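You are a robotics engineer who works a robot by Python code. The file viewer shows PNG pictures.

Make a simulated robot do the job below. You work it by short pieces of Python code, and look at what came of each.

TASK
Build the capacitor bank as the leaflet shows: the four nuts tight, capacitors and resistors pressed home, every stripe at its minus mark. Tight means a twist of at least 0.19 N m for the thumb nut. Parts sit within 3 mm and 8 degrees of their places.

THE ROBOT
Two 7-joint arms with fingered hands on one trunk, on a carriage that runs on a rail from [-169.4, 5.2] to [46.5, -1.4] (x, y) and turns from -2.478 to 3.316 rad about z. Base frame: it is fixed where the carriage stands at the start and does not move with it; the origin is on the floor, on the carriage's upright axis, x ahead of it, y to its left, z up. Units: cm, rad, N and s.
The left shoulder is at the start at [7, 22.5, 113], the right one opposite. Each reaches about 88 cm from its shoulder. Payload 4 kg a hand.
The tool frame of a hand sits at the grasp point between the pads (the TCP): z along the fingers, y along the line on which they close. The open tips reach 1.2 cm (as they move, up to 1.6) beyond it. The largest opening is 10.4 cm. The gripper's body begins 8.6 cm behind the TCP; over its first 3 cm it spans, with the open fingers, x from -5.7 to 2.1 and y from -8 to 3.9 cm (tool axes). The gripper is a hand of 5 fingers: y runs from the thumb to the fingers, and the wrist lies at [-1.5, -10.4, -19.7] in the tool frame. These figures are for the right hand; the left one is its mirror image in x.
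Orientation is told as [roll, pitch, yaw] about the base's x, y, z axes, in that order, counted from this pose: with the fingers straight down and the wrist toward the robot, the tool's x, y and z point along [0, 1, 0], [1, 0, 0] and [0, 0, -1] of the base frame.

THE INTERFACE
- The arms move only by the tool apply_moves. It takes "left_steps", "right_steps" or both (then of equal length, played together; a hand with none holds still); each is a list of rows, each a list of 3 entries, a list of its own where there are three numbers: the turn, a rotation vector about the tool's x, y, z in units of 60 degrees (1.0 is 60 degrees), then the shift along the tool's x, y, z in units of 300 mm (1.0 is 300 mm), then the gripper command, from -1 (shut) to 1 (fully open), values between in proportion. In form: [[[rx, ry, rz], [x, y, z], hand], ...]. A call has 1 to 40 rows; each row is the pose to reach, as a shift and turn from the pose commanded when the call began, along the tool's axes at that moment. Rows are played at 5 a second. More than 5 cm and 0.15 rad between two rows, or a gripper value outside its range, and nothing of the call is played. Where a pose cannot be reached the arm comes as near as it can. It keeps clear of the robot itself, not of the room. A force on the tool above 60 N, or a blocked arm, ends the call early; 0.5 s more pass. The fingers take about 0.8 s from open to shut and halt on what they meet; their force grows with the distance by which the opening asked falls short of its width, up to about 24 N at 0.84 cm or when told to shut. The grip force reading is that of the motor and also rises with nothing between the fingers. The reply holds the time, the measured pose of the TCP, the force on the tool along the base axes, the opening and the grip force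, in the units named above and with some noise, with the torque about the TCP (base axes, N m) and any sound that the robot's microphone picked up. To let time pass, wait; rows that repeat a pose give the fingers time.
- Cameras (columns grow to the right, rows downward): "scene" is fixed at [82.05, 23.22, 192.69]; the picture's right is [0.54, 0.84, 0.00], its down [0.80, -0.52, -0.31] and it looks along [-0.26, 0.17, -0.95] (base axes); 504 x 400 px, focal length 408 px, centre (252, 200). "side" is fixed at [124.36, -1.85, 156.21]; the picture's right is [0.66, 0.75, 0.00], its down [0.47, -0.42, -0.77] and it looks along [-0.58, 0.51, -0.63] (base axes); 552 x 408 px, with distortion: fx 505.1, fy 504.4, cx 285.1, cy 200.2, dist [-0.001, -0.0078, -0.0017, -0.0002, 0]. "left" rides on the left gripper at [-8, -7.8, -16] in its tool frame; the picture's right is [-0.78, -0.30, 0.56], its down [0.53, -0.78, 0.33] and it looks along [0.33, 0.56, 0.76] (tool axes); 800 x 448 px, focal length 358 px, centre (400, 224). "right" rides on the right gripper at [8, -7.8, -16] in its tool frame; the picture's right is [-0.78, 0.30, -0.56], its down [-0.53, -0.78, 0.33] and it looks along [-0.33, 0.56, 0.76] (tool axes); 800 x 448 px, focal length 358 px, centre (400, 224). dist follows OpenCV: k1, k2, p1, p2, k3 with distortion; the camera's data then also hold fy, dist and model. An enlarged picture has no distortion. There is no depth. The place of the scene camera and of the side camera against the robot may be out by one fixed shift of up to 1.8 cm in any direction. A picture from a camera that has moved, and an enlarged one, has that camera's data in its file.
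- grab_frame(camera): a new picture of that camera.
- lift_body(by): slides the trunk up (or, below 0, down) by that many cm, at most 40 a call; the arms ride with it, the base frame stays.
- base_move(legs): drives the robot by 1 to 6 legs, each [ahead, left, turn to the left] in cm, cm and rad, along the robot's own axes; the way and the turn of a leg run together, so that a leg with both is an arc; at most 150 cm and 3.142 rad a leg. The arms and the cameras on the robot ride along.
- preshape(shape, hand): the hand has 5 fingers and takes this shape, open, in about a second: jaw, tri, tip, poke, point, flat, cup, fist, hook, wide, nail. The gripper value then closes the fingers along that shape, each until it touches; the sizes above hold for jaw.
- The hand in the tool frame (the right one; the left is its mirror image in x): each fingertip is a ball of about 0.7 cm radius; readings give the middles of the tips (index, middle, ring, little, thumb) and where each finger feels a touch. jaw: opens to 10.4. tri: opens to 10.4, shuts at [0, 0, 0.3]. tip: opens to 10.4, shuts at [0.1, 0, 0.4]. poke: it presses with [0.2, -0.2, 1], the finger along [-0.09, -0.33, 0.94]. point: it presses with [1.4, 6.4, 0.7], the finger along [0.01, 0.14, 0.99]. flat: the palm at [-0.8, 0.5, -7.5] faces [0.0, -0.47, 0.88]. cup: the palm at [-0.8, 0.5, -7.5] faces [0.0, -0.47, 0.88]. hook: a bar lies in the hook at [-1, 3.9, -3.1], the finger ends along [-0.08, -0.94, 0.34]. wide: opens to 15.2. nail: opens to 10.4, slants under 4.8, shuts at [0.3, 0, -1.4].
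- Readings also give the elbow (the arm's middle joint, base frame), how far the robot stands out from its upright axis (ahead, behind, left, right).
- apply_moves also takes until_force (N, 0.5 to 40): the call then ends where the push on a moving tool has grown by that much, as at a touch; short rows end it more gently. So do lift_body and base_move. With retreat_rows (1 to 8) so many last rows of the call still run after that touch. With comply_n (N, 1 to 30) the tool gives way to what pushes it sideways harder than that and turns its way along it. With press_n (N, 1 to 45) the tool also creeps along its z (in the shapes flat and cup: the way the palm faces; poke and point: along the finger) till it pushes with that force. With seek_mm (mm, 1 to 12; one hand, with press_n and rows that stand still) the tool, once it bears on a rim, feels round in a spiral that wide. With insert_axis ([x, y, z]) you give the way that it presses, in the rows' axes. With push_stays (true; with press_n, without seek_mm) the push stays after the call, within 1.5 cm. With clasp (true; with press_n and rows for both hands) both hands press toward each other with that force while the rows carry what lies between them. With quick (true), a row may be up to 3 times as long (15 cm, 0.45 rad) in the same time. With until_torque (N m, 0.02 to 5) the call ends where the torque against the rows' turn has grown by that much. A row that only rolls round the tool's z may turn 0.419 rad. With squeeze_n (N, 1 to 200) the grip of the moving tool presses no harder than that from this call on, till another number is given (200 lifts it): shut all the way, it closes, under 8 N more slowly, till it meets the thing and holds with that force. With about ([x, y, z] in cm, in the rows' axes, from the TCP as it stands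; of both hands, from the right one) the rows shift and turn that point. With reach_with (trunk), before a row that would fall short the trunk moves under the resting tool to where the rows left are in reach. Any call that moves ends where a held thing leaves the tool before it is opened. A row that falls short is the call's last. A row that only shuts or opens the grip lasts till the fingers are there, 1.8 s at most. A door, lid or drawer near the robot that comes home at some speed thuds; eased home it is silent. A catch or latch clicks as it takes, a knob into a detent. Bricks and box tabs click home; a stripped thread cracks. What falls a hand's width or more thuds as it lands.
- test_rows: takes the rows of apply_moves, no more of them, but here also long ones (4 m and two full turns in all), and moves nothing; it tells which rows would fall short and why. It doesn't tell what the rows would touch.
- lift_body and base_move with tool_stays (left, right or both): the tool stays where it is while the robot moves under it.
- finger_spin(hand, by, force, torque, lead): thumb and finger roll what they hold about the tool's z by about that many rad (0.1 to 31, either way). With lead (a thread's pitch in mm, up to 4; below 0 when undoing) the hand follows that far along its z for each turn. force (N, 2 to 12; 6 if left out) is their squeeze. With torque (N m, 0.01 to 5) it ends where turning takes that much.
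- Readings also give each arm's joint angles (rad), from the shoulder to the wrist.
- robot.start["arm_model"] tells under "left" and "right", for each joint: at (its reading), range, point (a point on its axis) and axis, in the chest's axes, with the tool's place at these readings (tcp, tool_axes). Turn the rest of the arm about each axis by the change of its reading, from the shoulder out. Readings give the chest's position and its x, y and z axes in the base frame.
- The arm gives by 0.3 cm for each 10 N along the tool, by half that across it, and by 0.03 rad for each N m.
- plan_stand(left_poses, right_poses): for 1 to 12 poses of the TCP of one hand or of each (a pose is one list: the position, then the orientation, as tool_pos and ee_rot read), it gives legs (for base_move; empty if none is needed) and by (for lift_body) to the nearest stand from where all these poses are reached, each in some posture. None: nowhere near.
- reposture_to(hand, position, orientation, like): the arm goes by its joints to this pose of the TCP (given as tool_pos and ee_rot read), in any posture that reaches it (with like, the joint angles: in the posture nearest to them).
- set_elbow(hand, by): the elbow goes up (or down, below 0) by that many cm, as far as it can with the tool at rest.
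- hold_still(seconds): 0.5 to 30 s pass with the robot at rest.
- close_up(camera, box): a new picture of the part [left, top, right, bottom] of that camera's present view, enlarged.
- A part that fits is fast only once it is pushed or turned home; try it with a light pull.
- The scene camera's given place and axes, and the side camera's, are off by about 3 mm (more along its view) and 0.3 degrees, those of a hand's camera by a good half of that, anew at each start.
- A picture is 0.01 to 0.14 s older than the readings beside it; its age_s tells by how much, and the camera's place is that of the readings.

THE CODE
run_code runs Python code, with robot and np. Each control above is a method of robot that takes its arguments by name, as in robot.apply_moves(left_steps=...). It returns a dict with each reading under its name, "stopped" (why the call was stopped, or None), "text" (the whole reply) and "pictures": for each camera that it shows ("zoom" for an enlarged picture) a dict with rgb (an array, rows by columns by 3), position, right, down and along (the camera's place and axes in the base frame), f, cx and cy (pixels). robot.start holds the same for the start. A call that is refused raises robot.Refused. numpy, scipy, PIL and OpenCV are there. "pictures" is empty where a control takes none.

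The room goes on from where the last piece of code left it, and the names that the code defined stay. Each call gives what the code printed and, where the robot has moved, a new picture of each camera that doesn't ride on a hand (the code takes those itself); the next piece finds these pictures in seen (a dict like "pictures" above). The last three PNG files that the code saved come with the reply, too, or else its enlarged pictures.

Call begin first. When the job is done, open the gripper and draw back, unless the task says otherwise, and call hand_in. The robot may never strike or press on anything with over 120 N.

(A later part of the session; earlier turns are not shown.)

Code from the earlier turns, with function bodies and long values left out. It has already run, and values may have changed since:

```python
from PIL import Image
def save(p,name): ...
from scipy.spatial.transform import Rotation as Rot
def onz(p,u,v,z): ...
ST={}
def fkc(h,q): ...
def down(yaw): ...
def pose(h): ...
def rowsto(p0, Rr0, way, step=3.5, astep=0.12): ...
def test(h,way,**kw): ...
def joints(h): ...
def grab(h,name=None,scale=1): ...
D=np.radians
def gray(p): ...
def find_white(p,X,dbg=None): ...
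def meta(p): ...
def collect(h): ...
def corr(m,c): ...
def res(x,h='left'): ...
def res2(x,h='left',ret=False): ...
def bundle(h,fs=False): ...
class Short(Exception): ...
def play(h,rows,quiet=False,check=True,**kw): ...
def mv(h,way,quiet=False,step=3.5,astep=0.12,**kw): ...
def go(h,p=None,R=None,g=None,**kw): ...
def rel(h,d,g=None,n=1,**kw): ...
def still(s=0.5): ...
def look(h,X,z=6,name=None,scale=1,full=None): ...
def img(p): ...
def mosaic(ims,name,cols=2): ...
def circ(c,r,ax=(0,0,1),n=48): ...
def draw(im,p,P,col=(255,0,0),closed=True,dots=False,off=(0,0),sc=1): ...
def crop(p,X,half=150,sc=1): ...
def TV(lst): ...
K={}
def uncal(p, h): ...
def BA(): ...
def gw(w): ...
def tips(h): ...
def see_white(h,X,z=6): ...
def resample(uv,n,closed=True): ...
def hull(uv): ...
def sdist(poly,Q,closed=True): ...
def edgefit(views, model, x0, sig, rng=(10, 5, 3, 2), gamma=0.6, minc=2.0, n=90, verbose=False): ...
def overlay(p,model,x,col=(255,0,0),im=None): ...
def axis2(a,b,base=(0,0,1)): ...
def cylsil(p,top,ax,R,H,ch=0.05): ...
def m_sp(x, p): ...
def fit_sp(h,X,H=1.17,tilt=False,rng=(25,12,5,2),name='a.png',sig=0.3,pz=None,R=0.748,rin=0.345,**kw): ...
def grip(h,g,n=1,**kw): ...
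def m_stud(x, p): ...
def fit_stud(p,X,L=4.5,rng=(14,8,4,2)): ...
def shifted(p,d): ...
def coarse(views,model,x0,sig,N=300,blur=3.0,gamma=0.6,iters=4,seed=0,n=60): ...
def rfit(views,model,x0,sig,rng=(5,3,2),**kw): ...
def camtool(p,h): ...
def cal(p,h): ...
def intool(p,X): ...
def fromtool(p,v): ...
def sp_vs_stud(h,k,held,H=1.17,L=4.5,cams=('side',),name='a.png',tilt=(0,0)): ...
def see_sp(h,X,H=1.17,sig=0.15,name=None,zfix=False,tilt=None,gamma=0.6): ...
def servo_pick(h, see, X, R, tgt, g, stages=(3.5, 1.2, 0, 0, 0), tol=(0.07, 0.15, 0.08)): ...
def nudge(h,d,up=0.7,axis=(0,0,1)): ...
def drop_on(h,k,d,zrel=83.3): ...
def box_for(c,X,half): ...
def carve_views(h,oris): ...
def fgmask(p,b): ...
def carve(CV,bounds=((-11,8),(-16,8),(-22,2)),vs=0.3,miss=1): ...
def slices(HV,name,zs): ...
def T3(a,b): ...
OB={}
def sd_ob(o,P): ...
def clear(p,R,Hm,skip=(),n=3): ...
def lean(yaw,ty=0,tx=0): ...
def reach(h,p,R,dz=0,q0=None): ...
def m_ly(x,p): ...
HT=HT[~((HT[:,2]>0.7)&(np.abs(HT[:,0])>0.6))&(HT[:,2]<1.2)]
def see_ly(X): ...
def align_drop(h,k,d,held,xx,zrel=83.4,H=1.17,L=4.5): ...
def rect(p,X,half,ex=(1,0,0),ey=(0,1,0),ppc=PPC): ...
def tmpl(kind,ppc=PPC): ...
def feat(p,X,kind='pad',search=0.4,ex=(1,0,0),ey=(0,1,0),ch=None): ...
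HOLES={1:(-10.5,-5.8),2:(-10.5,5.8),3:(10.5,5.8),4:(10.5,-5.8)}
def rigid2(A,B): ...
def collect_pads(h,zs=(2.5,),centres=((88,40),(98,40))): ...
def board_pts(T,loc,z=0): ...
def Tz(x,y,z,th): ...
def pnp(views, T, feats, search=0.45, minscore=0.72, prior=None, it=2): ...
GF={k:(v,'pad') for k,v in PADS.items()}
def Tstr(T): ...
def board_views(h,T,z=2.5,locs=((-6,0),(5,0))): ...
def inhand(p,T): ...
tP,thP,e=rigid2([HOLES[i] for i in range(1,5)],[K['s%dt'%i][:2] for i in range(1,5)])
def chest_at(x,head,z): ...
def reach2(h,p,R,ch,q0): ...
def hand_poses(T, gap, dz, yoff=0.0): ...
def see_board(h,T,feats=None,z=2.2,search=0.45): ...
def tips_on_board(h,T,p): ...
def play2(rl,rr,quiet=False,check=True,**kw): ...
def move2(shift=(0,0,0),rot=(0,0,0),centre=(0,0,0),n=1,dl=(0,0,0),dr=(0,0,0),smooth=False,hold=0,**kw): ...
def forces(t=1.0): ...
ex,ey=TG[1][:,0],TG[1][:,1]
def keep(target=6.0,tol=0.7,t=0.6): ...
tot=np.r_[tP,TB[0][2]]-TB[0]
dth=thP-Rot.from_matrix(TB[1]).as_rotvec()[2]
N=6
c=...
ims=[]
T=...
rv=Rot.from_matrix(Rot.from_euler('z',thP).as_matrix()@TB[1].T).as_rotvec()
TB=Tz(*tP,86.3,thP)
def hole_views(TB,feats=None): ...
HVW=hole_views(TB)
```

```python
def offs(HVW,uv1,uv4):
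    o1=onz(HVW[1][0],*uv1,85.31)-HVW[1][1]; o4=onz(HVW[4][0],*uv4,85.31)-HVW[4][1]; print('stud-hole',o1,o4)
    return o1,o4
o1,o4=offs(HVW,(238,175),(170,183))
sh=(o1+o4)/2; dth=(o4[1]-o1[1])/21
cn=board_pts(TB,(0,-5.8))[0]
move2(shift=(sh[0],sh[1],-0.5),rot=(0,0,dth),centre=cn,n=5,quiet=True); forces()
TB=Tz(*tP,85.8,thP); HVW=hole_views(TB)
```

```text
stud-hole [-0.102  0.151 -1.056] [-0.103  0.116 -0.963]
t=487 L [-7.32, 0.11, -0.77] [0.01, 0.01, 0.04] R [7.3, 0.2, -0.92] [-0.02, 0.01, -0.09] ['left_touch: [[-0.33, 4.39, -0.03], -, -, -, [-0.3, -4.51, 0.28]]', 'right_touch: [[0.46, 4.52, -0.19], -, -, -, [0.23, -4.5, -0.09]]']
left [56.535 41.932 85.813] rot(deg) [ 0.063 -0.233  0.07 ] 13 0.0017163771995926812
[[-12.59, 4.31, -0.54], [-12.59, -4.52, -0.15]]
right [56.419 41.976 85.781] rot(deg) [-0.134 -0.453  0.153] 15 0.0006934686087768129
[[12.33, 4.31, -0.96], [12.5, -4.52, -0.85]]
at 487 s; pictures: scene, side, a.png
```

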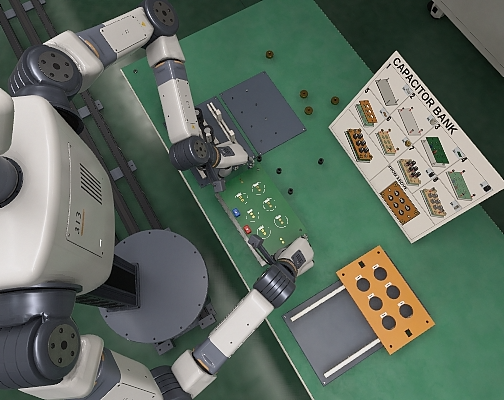

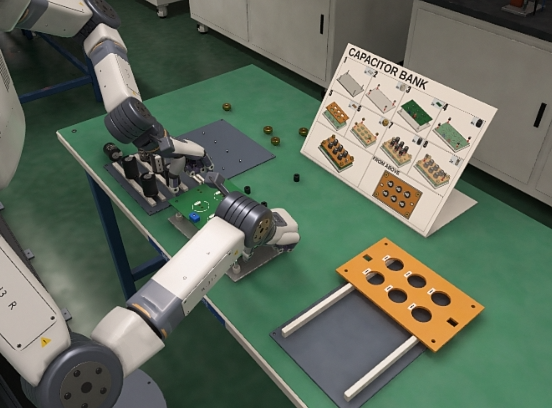

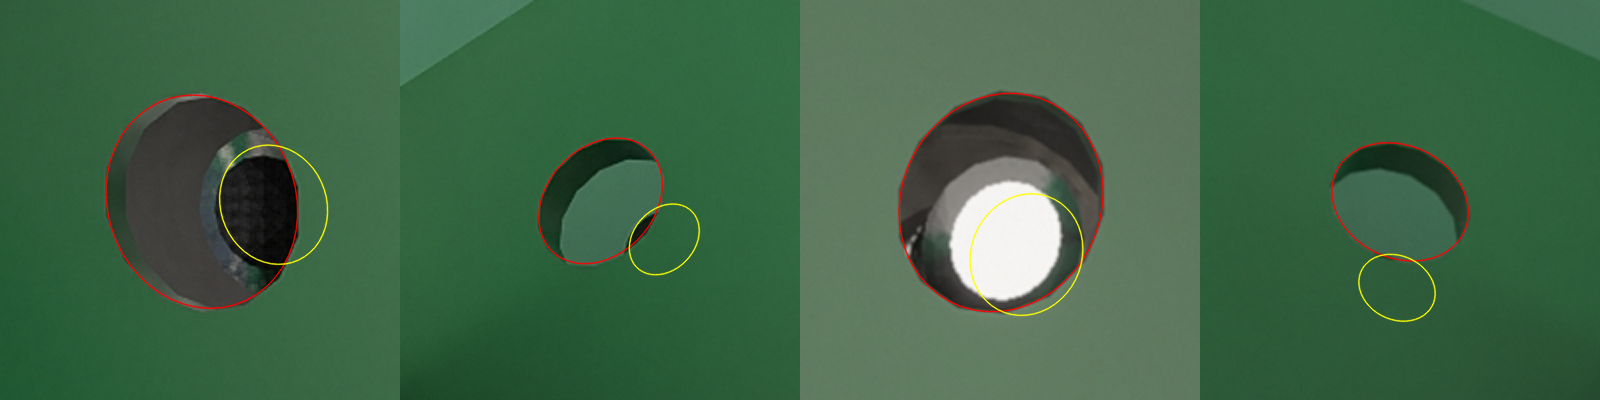

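```python
o1,o4=offs(HVW,(268,214),(206,240))
sh=(o1+o4)/2; dth=(o4[1]-o1[1])/21
move2(shift=(sh[0]*0.8,sh[1]*0.8,-0.15),rot=(0,0,dth),centre=cn,n=3,quiet=True); forces()
TB=Tz(*tP,85.65,thP); HVW=hole_views(TB)
```

```text
stud-hole [ 0.101 -0.081 -0.454] [ 0.087 -0.057 -0.567]
t=489 L [-6.77, -0.3, -0.91] [0.02, 0.0, 0.04] R [7.0, 0.02, -0.9] [-0.01, -0.01, -0.09] ['left_touch: [[-0.28, 4.34, 0.05], -, -, -, [-0.34, -4.5, 0.18]]', 'right_touch: [[0.41, 4.54, -0.24], -, -, -, [0.38, -4.45, -0.13]]']
left [56.646 41.878 85.744] rot(deg) [ 0.039 -0.384  0.289] 13 0.0018405230158781245
[[-12.59, 4.31, -0.53], [-12.6, -4.52, -0.15]]
right [56.418 41.873 85.725] rot(deg) [-0.017 -0.368  0.248] 15 0.0007251607862565917
[[12.33, 4.31, -0.97], [12.52, -4.52, -0.84]]
at 489 s; pictures: scene, side, a.png
```

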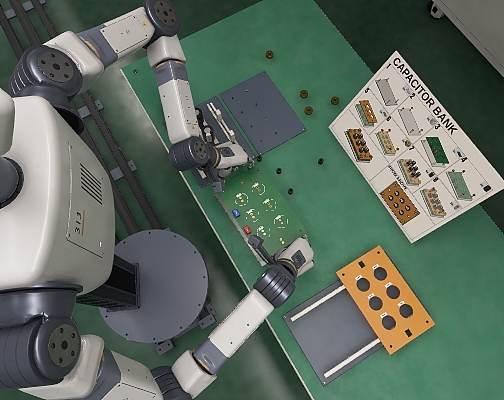

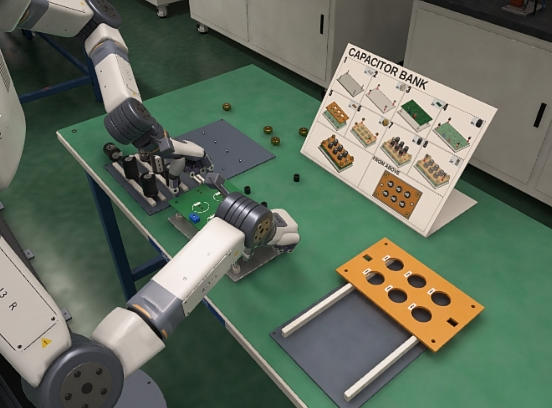

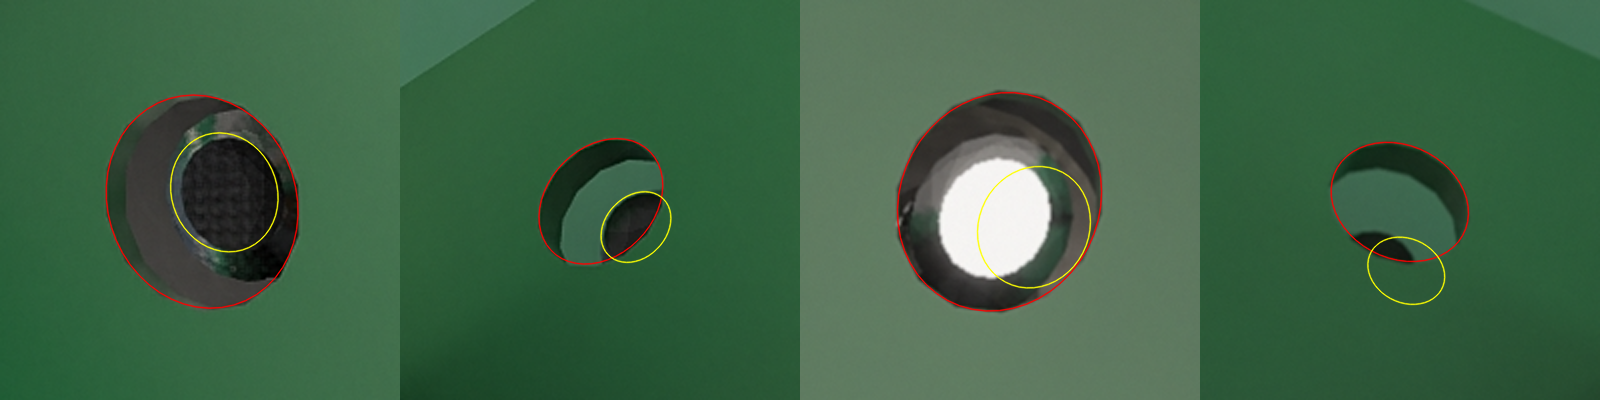

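```python
o1,o4=offs(HVW,(234,197),(195,218))
for i in range(3):
    move2(shift=(0,0,-0.3),n=3,quiet=True); fl,fr=forces()
    if max(fl[2],fr[2])>1.0: break
TB=Tz(*tP,85.7-0.3*(i+1),thP); HVW=hole_views(TB)
```

```text
stud-hole [ 0.03   0.007 -0.36 ] [ 0.022 -0.011 -0.484]
t=491 L [-6.57, -0.03, -0.94] [0.01, 0.02, 0.04] R [6.96, 0.22, -0.91] [0.02, 0.02, -0.07] ['left_touch: [[-0.29, 4.39, -0.07], -, -, -, [-0.22, -4.51, 0.23]]', 'right_touch: [[0.37, 4.56, -0.23], -, -, -, [0.4, -4.42, -0.11]]']
t=493 L [-5.83, -0.3, -0.97] [0.02, 0.02, 0.08] R [6.17, 0.22, -0.81] [0.0, 0.0, -0.09] ['left_touch: [[-0.29, 4.38, 0.02], -, -, -, [-0.33, -4.48, 0.19]]', 'right_touch: [[0.4, 4.46, -0.19], -, -, -, [0.38, -4.51, -0.14]]']
t=495 L [-6.63, 0.02, -0.75] [-0.02, 0.01, 0.09] R [6.91, 0.32, -0.78] [-0.02, 0.04, -0.08] ['left_touch: [[-0.34, 4.39, 0.0], -, -, -, [-0.32, -4.46, 0.14]]', 'right_touch: [[0.41, 4.46, -0.17], -, -, -, [0.39, -4.45, -0.04]]']
left [56.576 41.878 84.835] rot(deg) [ 0.085 -0.258  0.182] 14 0.0015121476350716929
[[-12.6, 4.32, -0.52], [-12.6, -4.52, -0.13]]
right [56.35  41.84  84.774] rot(deg) [-0.057 -0.386  0.172] 15 0.0004671302551721192
[[12.32, 4.3, -0.99], [12.52, -4.52, -0.85]]
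at 495 s; pictures: scene, side, a.png
```

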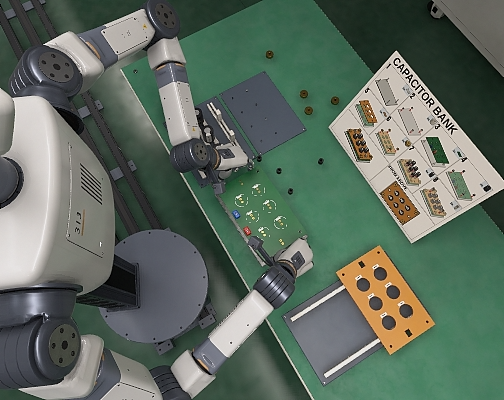

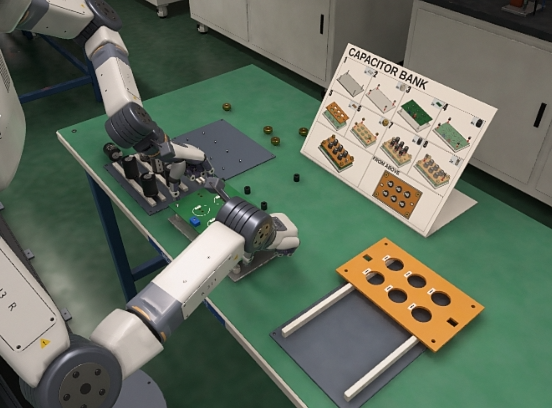

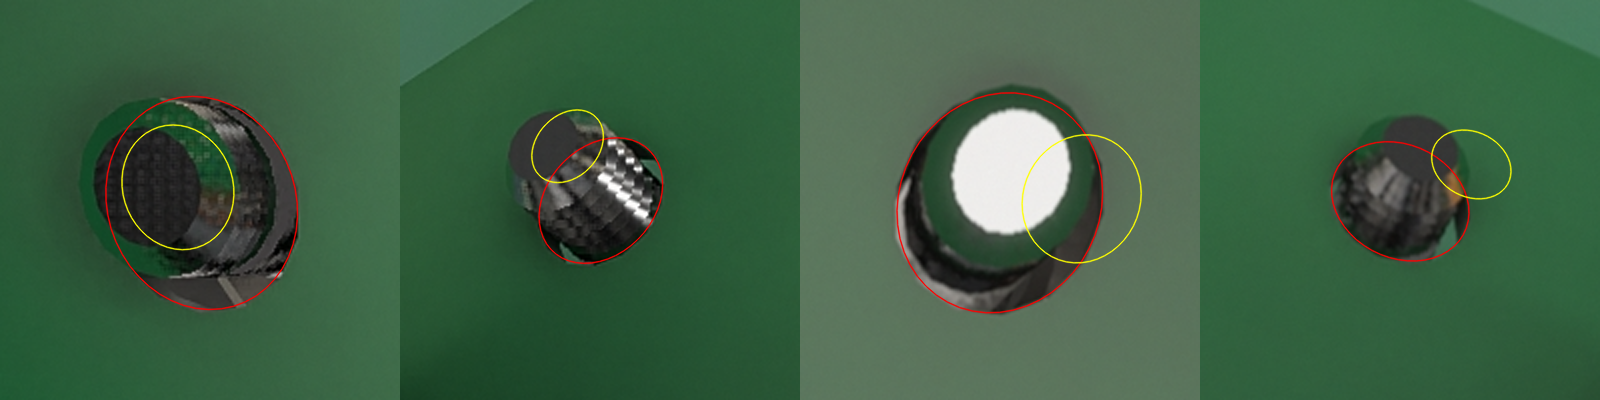

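```python
for i in range(3):
    move2(shift=(0,0,-0.72),n=4,quiet=True); fl,fr=forces()
    if max(fl[2],fr[2])>1.5: break
print(clear(pose('left')[0]+[-0.65,0,0],pose('left')[1],HT,('plate','table')))
move2(dl=(-0.35,0,0),dr=(0.35,0,0),n=4,quiet=True); forces()
move2(dl=(-0.35,0,0),dr=(0.6,0,0),n=4,quiet=True); forces()
```

```text
t=497 L [-7.13, -0.03, -0.91] [-0.04, 0.0, 0.07] R [6.99, 0.29, -0.78] [0.01, 0.0, -0.11] ['left_touch: [[-0.33, 4.4, -0.03], -, -, -, [-0.28, -4.45, 0.1]]', 'right_touch: [[0.43, 4.54, -0.21], -, -, -, [0.45, -4.48, -0.07]]']
t=499 L [-6.33, 0.38, -0.65] [0.04, 0.01, 0.03] R [6.45, 0.31, -0.94] [0.01, 0.01, -0.07] ['left_touch: [[-0.28, 4.38, 0.06], -, -, -, [-0.33, -4.5, 0.19]]', 'right_touch: [[0.39, 4.49, -0.17], -, -, -, [0.45, -4.46, -0.08]]']
t=501 L [-6.76, 0.07, -0.84] [-0.01, 0.0, 0.08] R [6.72, 0.26, -0.82] [-0.01, 0.02, -0.09] ['left_touch: [[-0.31, 4.4, -0.09], -, -, -, [-0.28, -4.48, 0.14]]', 'right_touch: [[0.36, 4.46, -0.15], -, -, -, [0.35, -4.45, -0.12]]']
[(0.66, 'cC', [5.8, -0.1, -4.9]), (2.06, 's2', [-1.1, 4.4, -3.1]), (2.39, 's1', [-0.8, -4.0, -1.9])]
t=503 L [-2.93, 0.13, -1.05] [-0.02, 0.01, 0.02] R [2.93, 0.07, -0.53] [-0.02, -0.04, -0.04] ['left_touch: [[-0.5, 4.35, 0.1], -, -, -, [-0.5, -4.46, 0.24]]', 'right_touch: [[0.49, 4.49, -0.15], -, -, -, [0.47, -4.49, 0.02]]']
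t=505 L [0.01, 0.03, -0.16] [0.02, 0.02, 0.02] R [-0.13, -0.09, -0.21] [0.0, -0.04, 0.02] []
at 505 s; pictures: scene, side
```

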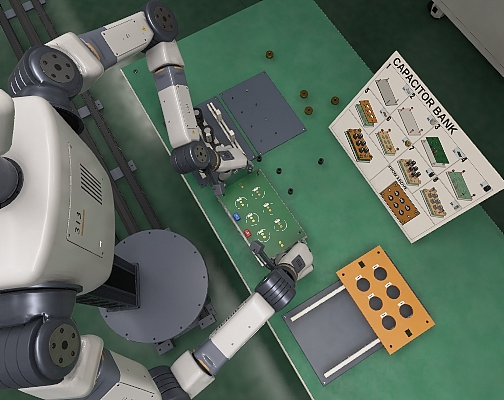

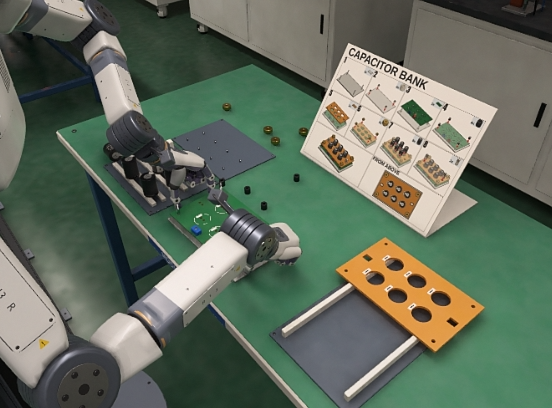

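```python
move2(shift=(0,0,2.0),dl=(-0.15,0,0),dr=(0.8,0,0),n=4,quiet=True); move2(shift=(0,0,9),n=5,quiet=True); still()
TB=Tz(*tP,82.2,thP)
for h in('left','right'): T,V=see_board(h,TB)
go('right',[100,25,100],down(D(90)),quiet=True); go('left',[38,48,98],down(D(50)),quiet=True); still()
pS=look('side',TB[0],z=3.2,name='a.png',scale=2); pC=look('scene',TB[0],z=3.2,name='b.png',scale=2)
T,obs,e=pnp([pS,pC],TB,GF); print(Tstr(T),len(obs),e); TBG=T
```

```text
left [56.504 41.948 82.111] rot(deg) [0.044 0.224 0.286] 19 0.0008791395754458947
right [56.58  41.794 82.183] rot(deg) [-0.123  0.057  0.299] 24 0.001033900106398772
[56.503 41.946 81.788] rot(deg) [ 0.293 -0.047  0.234] 16 0.001863784443215219
at 513 s; pictures: scene, side, a.png, b.png
```

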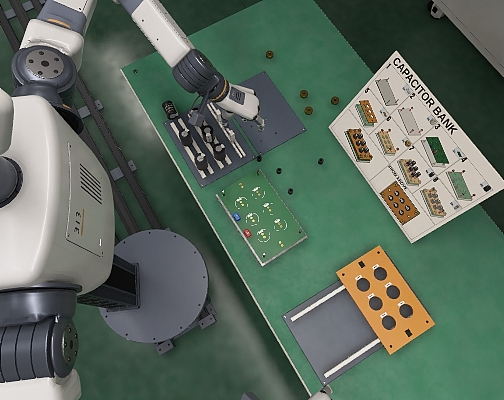

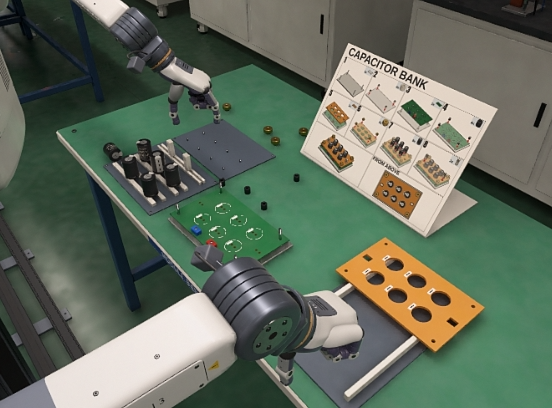

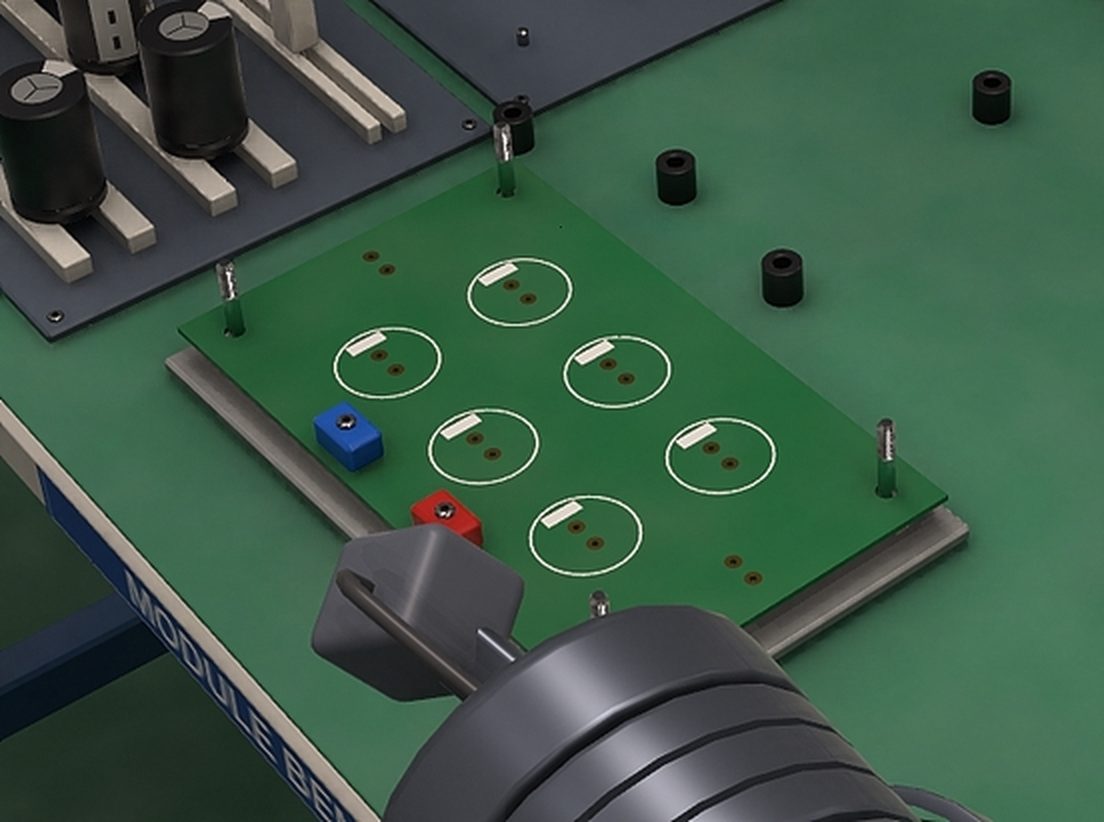

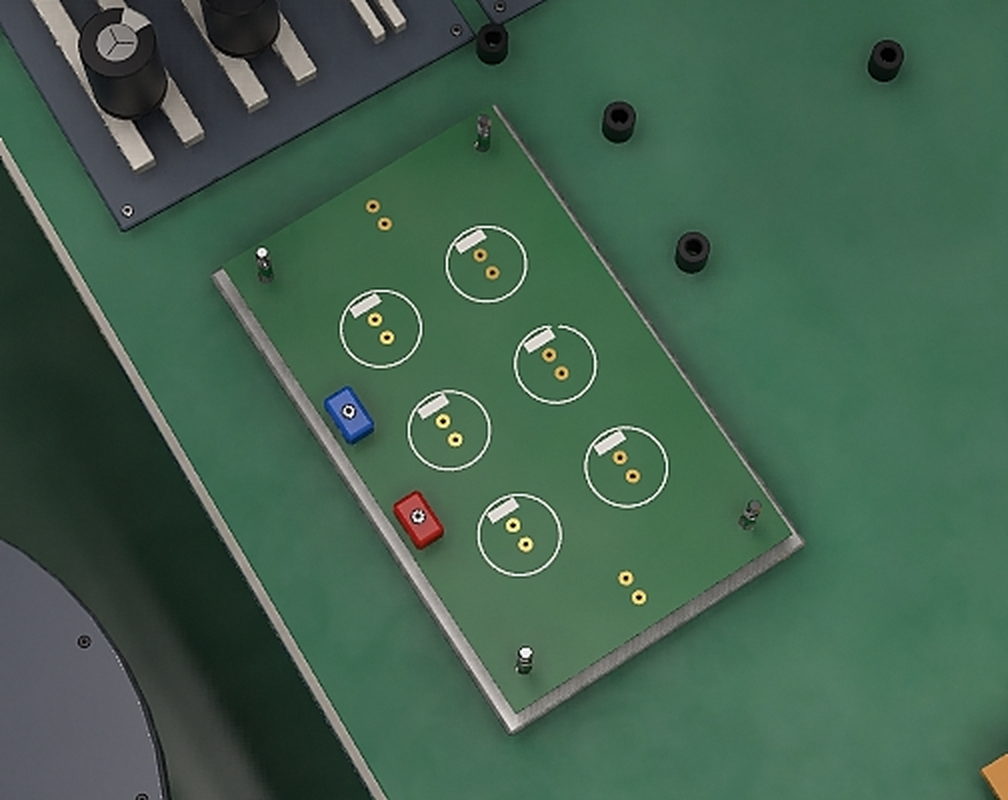

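```python
go('right',[94,-7,98],down(D(75))); joints('right')
OB['board']=('box',(44.6,34.6),(68.6,49.1),82.2)
for k in('b1','b2','b3','b4'):
    print(k,[(yaw,clear(K[k]+[0,0,-0.1],lean(yaw),HT,('table',k),1)[0][:2]) for yaw in(0,20,40,60)])
go('left',[*K['b1'][:2],90],down(D(20)),gw(3.0),quiet=True); go('left',[*K['b1'][:2],85],down(D(20)),gw(3.0)); still()
pz=look('left',K['b1'],z=6)
xx,q=rfit([pz],m_sp,np.r_[K['b1'],0,0,0.748,1.5,0.345],[0.15,0.15,0.1,1e-4,1e-4,1e-4,0.15,0.03]); print(xx,q)
Image.fromarray(overlay(pz,m_sp,xx)).save('a.png')
```

```text
t=515.8 right p=[94.23, -7.04, 98.04] rpy=[0.0, -0.003, 1.313] F=[-0.6, 0.1, -0.3] T=[0.03, 0.03, 0.03] w=7.64 ff=0.1 | right joints allow a turn about the tool's z of: [0.698, -3.142]
right q [-0.874  0.227  1.225  2.279  1.4   -1.422 -0.764] margin [0.28 0.63 1.34 0.23 1.46 0.59 2.24] elbow [65.24, -30.96, 108.76] chest z 130.26
b1 [(0, (2.36, 'b2')), (20, (1.88, 'plate')), (40, (1.19, 'board')), (60, (0.64, 'board'))]
b2 [(0, (2.67, 'b1')), (20, (2.51, 'b4')), (40, (1.86, 'board')), (60, (1.2, 'board'))]
b3 [(0, (10.27, 'b2')), (20, (9.43, 'b2')), (40, (8.51, 'b2')), (60, (8.12, 'b2'))]
b4 [(0, (-0.03, 'rack')), (20, (-0.03, 'rack')), (40, (-0.03, 'rack')), (60, (-0.03, 'rack'))]
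t=518.5 left p=[55.05, 53.18, 84.94] rpy=[-0.002, -0.001, 0.351] F=[0.4, 0.7, 0.7] T=[-0.01, 0.03, -0.01] w=3.19 ff=0.0 | left joints allow a turn about the tool's z of: [0.0, -2.967]
[55.146 53.079 81.622 -0.    -0.     0.748  1.555  0.345] [0.89 0.15]
at 519 s; pictures: scene, side, a.png
```

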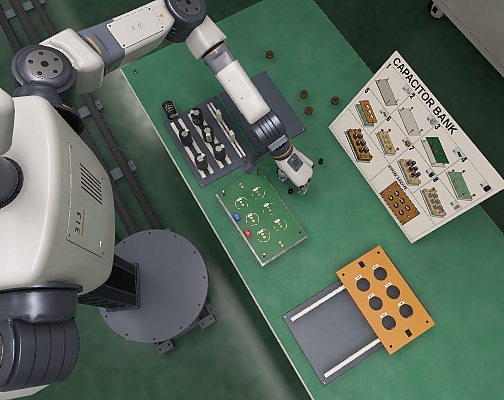

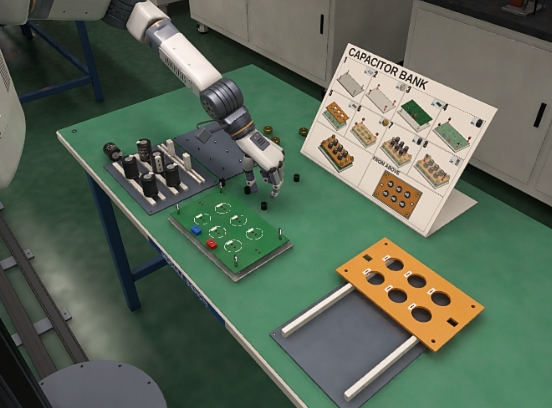

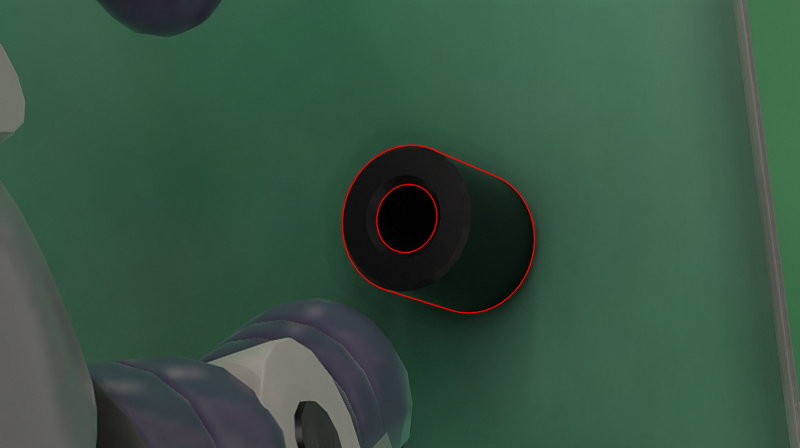

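```python
HB=1.56
def pick_black(k,yaw,zt=-0.15):
    R=down(D(yaw))
    if np.linalg.norm(pose('left')[0][:2]-K[k][:2])>1: go('left',[*K[k][:2],90.5],R,gw(3.0),quiet=True)
    xx,pz=servo_pick('left',lambda X:see_sp('left',X,H=HB,name='c.png'),K[k],R,[-0.03,-0.08,zt],gw(3.0))
    r=grip('left',-1,squeeze_n=5)
    rel('left',[0,0,2.4],n=3,quiet=True); rel('left',[0,0,6.8],quiet=True)
    OB.pop(k,None)
def to_stud(k,yaw,zt=-0.15):
    go('left',[*K['s%dt'%k][:2],90.8],down(D(yaw)),quiet=True); rel('left',[0,0,-1.8]); still()
    return sp_vs_stud('left',k,np.array([0,-0.1,zt+0.05]),H=HB,L=3.15,name='b.png')
pick_black('b1',20); d,held,xx=to_stud(3,25)
```

```text
stage 0 X [55.155 53.11  81.585  0.    -0.   ] [0.91 0.21] err [-0.198  0.048  3.626]
 stage 1 X [55.113 53.015 81.652  0.    -0.   ] [0.87 0.31] err [ 0.005 -0.075  1.178]
 stage 2 X [55.228 52.97  81.666 -0.    -0.   ] [0.85 0.21] err [-0.087 -0.039  0.1  ]
 stage 3 X [55.04  53.065 81.62   0.    -0.   ] [0.87 0.24] err [-0.032  0.033 -0.025]
t=524.6 left p=[55.19, 53.0, 81.43] rpy=[-0.001, -0.001, 0.346] F=[0.1, -1.0, 0.6] T=[0.01, 0.04, -0.03] w=1.52 ff=4.9 | left_touch: [[-0.07, 0.51, 0.26], -, -, -, [-0.05, -0.77, 0.23]] / left joints allow a turn about the tool's z of: [0.0, -3.316]
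t=528.4 left p=[67.11, 47.66, 89.21] rpy=[-0.001, 0.006, 0.437] F=[1.3, 0.3, 0.6] T=[0.02, -0.02, 0.01] w=1.14 ff=4.8 | left_touch: [[-0.06, 0.6, 0.46], -, -, -, [0.01, -0.78, 0.36]] / left joints allow a turn about the tool's z of: [0.349, -2.967]
stud [67.128 47.702 85.315] [0.49 0.73]
stud [67.043 47.68  85.315] [0.6 0.3]
spacer [67.13  47.488 89.342 -0.001 -0.004] [0.69 0.25] bottom-stud [ 0.059 -0.199  2.466] held [-0.106 -0.145 -0.224]
at 529 s; pictures: scene, side, c.png, b.png
```

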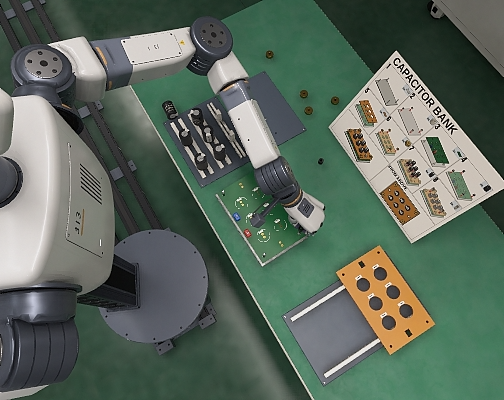

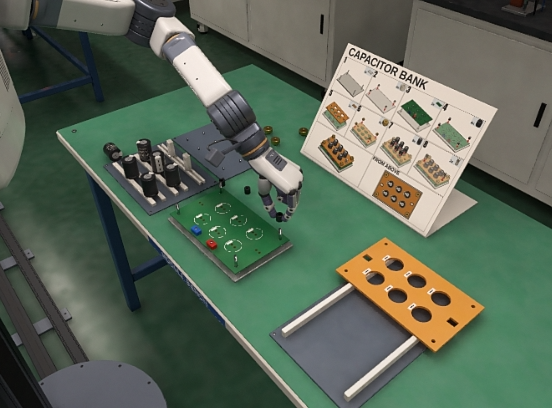

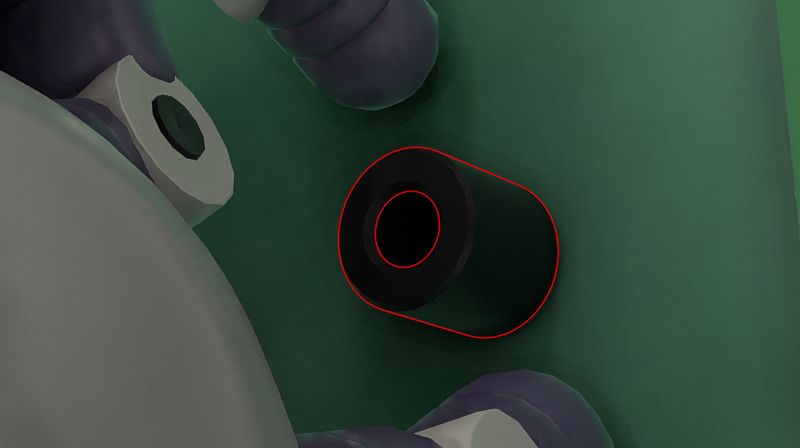

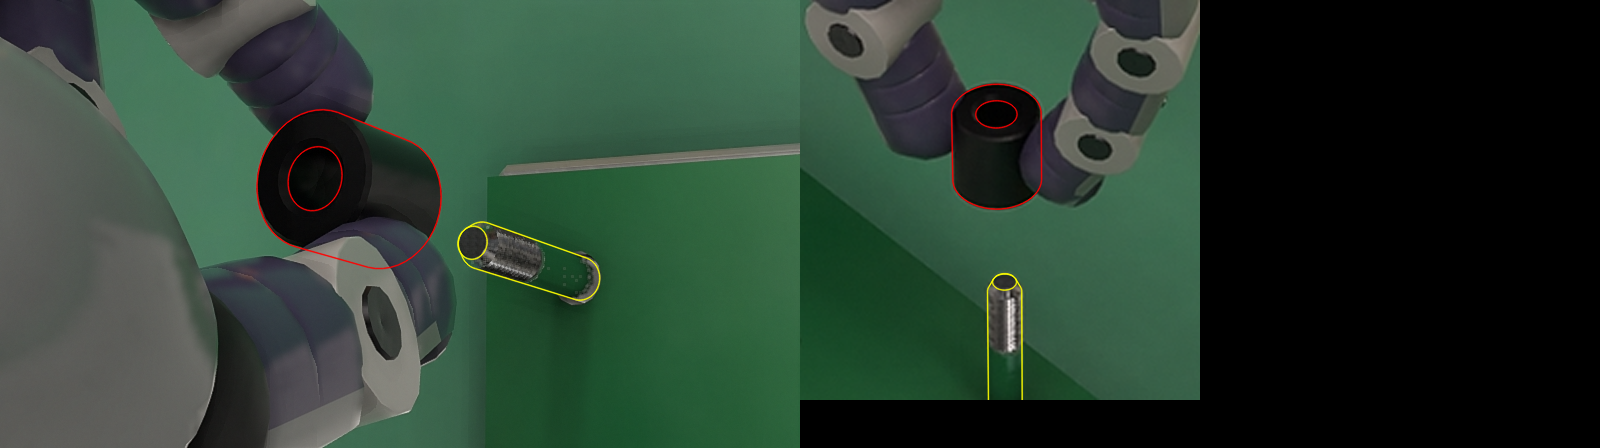

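```python
ok=align_drop('left',3,d,held,xx,83.85,HB,3.15)
if ok:
    pick_black('b2',20); d,held,xx=to_stud(4,20); joints('left')
```

```text
stud [67.108 47.486 85.315] [0.52 0.67]
stud [67.042 47.68  85.315] [0.61 0.33]
spacer [67.219 47.736 88.993  0.041  0.013] [0.71 0.29] bottom-stud [0.082 0.023 2.119] held [-0.11  -0.022 -0.179]
t=535.0 left p=[66.97, 47.84, 83.76] rpy=[-0.001, 0.006, 0.437] F=[-0.5, 0.0, 0.2] T=[-0.02, 0.01, 0.0] w=1.11 ff=5.0 | left_touch: [[-0.14, 0.62, 0.43], -, -, -, [0.11, -0.71, 0.31]] / left joints allow a turn about the tool's z of: [0.349, -2.443]
True
 stage 0 X [47.981 53.68  81.593  0.    -0.   ] [0.87 0.2 ] err [-0.084 -0.16   3.567]
 stage 1 X [48.101 53.749 81.611  0.    -0.   ] [0.87 0.21] err [0.073 0.068 1.266]
 stage 2 X [47.985 53.838 81.661  0.     0.   ] [0.87 0.33] err [0.067 0.094 0.08 ]
 stage 3 X [48.071 53.793 81.571 -0.     0.   ] [0.86 0.26] err [-0.102  0.012 -0.08 ]
 stage 4 X [48.068 53.727 81.684  0.    -0.   ] [0.84 0.32] err [-0.072  0.028  0.063]
t=546.7 left p=[48.05, 53.83, 81.43] rpy=[-0.007, 0.003, 0.349] F=[0.1, 0.1, -0.2] T=[0.01, -0.01, 0.01] w=1.31 ff=5.2 | left_touch: [[-0.05, 0.7, 0.37], -, -, -, [-0.11, -0.68, 0.35]] / left joints allow a turn about the tool's z of: [0.0, -3.142]
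t=551.5 left p=[67.3, 36.25, 88.56] rpy=[0.006, 0.001, 0.349] F=[-0.1, 0.1, 0.0] T=[0.01, 0.01, -0.03] w=1.11 ff=4.9 | left_touch: [[-0.14, 0.75, 0.39], -, -, -, [-0.06, -0.7, 0.25]] / left joints allow a turn about the tool's z of: [0.698, -1.396]
stud [66.926 36.053 85.314] [0.56 0.5 ]
stud [67.069 36.131 85.314] [0.58 0.51]
spacer [67.394 36.24  88.963  0.021  0.001] [0.63 0.45] bottom-stud [0.249 0.11  2.089] held [-0.039  0.006 -0.006]
left q [ 1.065  0.428 -1.703  1.885  0.492 -0.981  0.96 ] margin [1.9  0.83 0.86 0.63 2.37 1.03 2.04] elbow [27.72, 44.91, 114.64] chest z 130.48
at 552 s; pictures: scene, side, a.png, c.png, b.png
```

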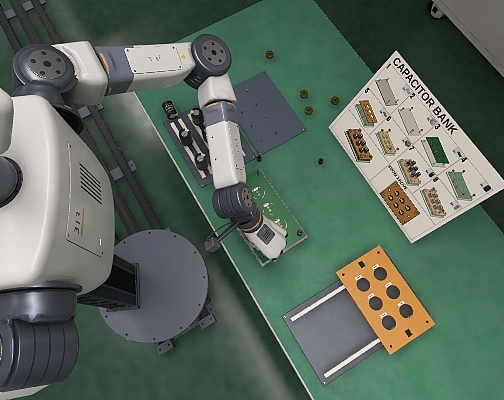

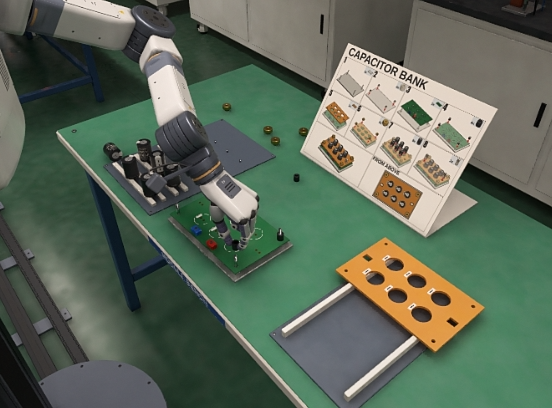

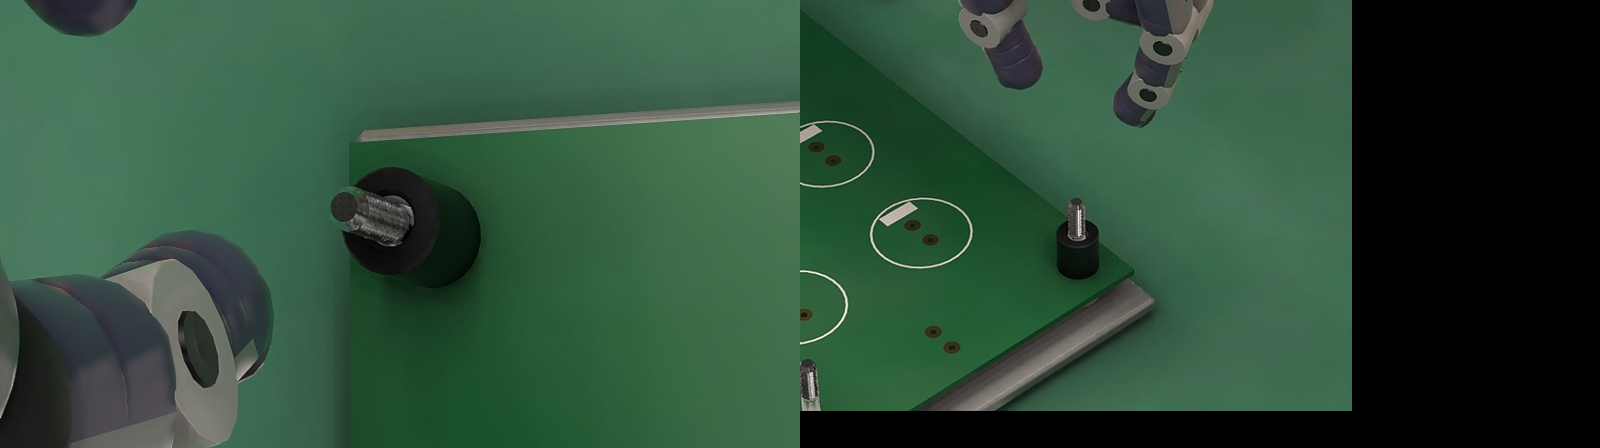

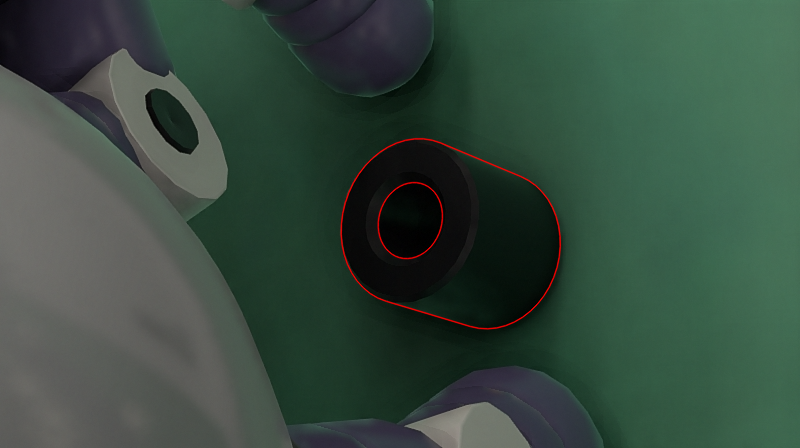

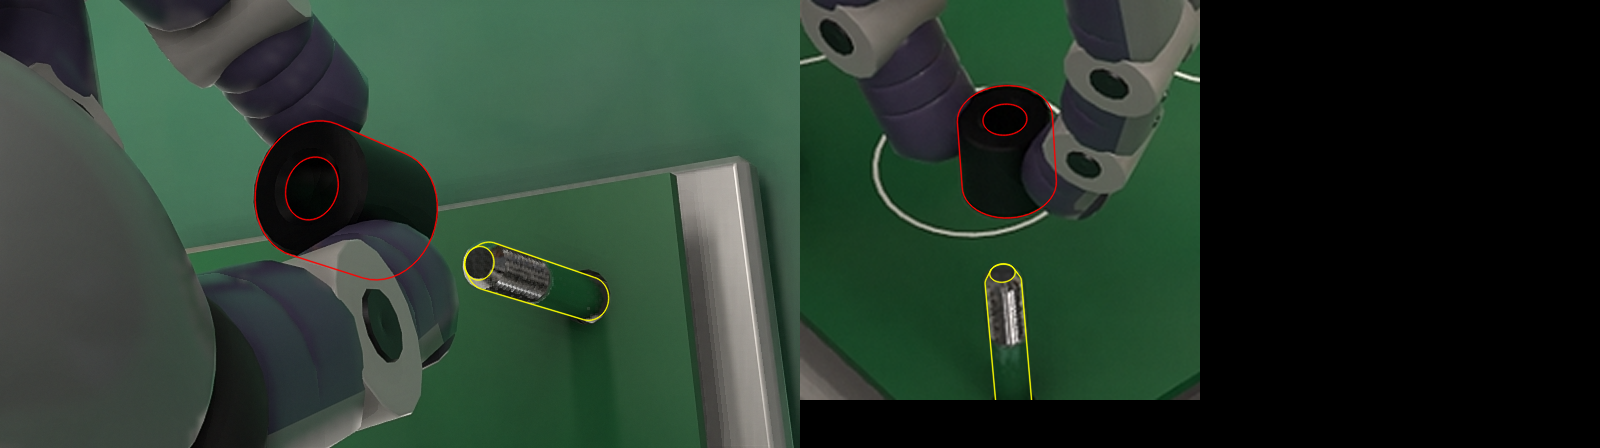

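```python
ok=align_drop('left',4,d,held,xx,83.85,HB,3.15)
if ok:
    pick_black('b3',40); d,held,xx=to_stud(1,40); joints('left')
```

```text
stud [66.979 35.988 85.314] [0.6  0.41]
stud [67.073 36.134 85.314] [0.46 0.51]
spacer [67.153 36.155 89.169  0.024 -0.005] [0.7 0.3] bottom-stud [0.004 0.034 2.295] held [-0.088 -0.06  -0.154]
t=558.2 left p=[66.98, 36.14, 83.7] rpy=[0.008, 0.001, 0.349] F=[-0.1, -0.4, 0.4] T=[-0.01, 0.04, 0.02] w=1.11 ff=5.0 | left_touch: [[-0.05, 0.76, 0.45], -, -, -, [-0.08, -0.66, 0.27]] / left joints allow a turn about the tool's z of: [0.524, -2.443]
True
 stage 0 X [52.275 65.964 81.602 -0.     0.   ] [0.92 0.18] err [-0.049  0.034  3.607]
 stage 1 X [52.111 65.943 81.665  0.     0.   ] [0.86 0.33] err [0.058 0.051 1.168]
 stage 2 X [52.267 65.929 81.555  0.    -0.   ] [0.84 0.15] err [-0.053 -0.134 -0.058]
t=569.3 left p=[52.22, 66.17, 81.36] rpy=[0.002, 0.003, 0.701] F=[0.4, -0.8, -0.3] T=[-0.01, 0.0, -0.02] w=1.27 ff=4.7 | left_touch: [[-0.17, 0.7, 0.39], -, -, -, [0.14, -0.8, 0.31]] / left joints allow a turn about the tool's z of: [0.0, -2.094]
t=574.2 left p=[46.27, 36.21, 88.6] rpy=[0.005, 0.001, 0.693] F=[0.6, -0.8, 0.1] T=[0.01, 0.0, -0.01] w=1.13 ff=5.8 | left_touch: [[-0.17, 0.6, 0.44], -, -, -, [-0.04, -0.79, 0.31]] / left joints allow a turn about the tool's z of: [1.047, -1.047]
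stud [46.205 35.968 85.314] [0.53 0.43]
stud [46.126 36.08  85.314] [0.74 0.37]
spacer [46.312 36.131 88.939 -0.016  0.013] [0.72 0.34] bottom-stud [0.16  0.051 2.065] held [-0.118 -0.108 -0.198]
left q [ 0.82   1.019 -1.695  2.349  0.105 -1.068  1.258] margin [1.97 1.42 0.87 0.16 2.76 0.94 1.74] elbow [7.71, 39.66, 117.04] chest z 130.56
at 575 s; pictures: scene, side, a.png, c.png, b.png
```

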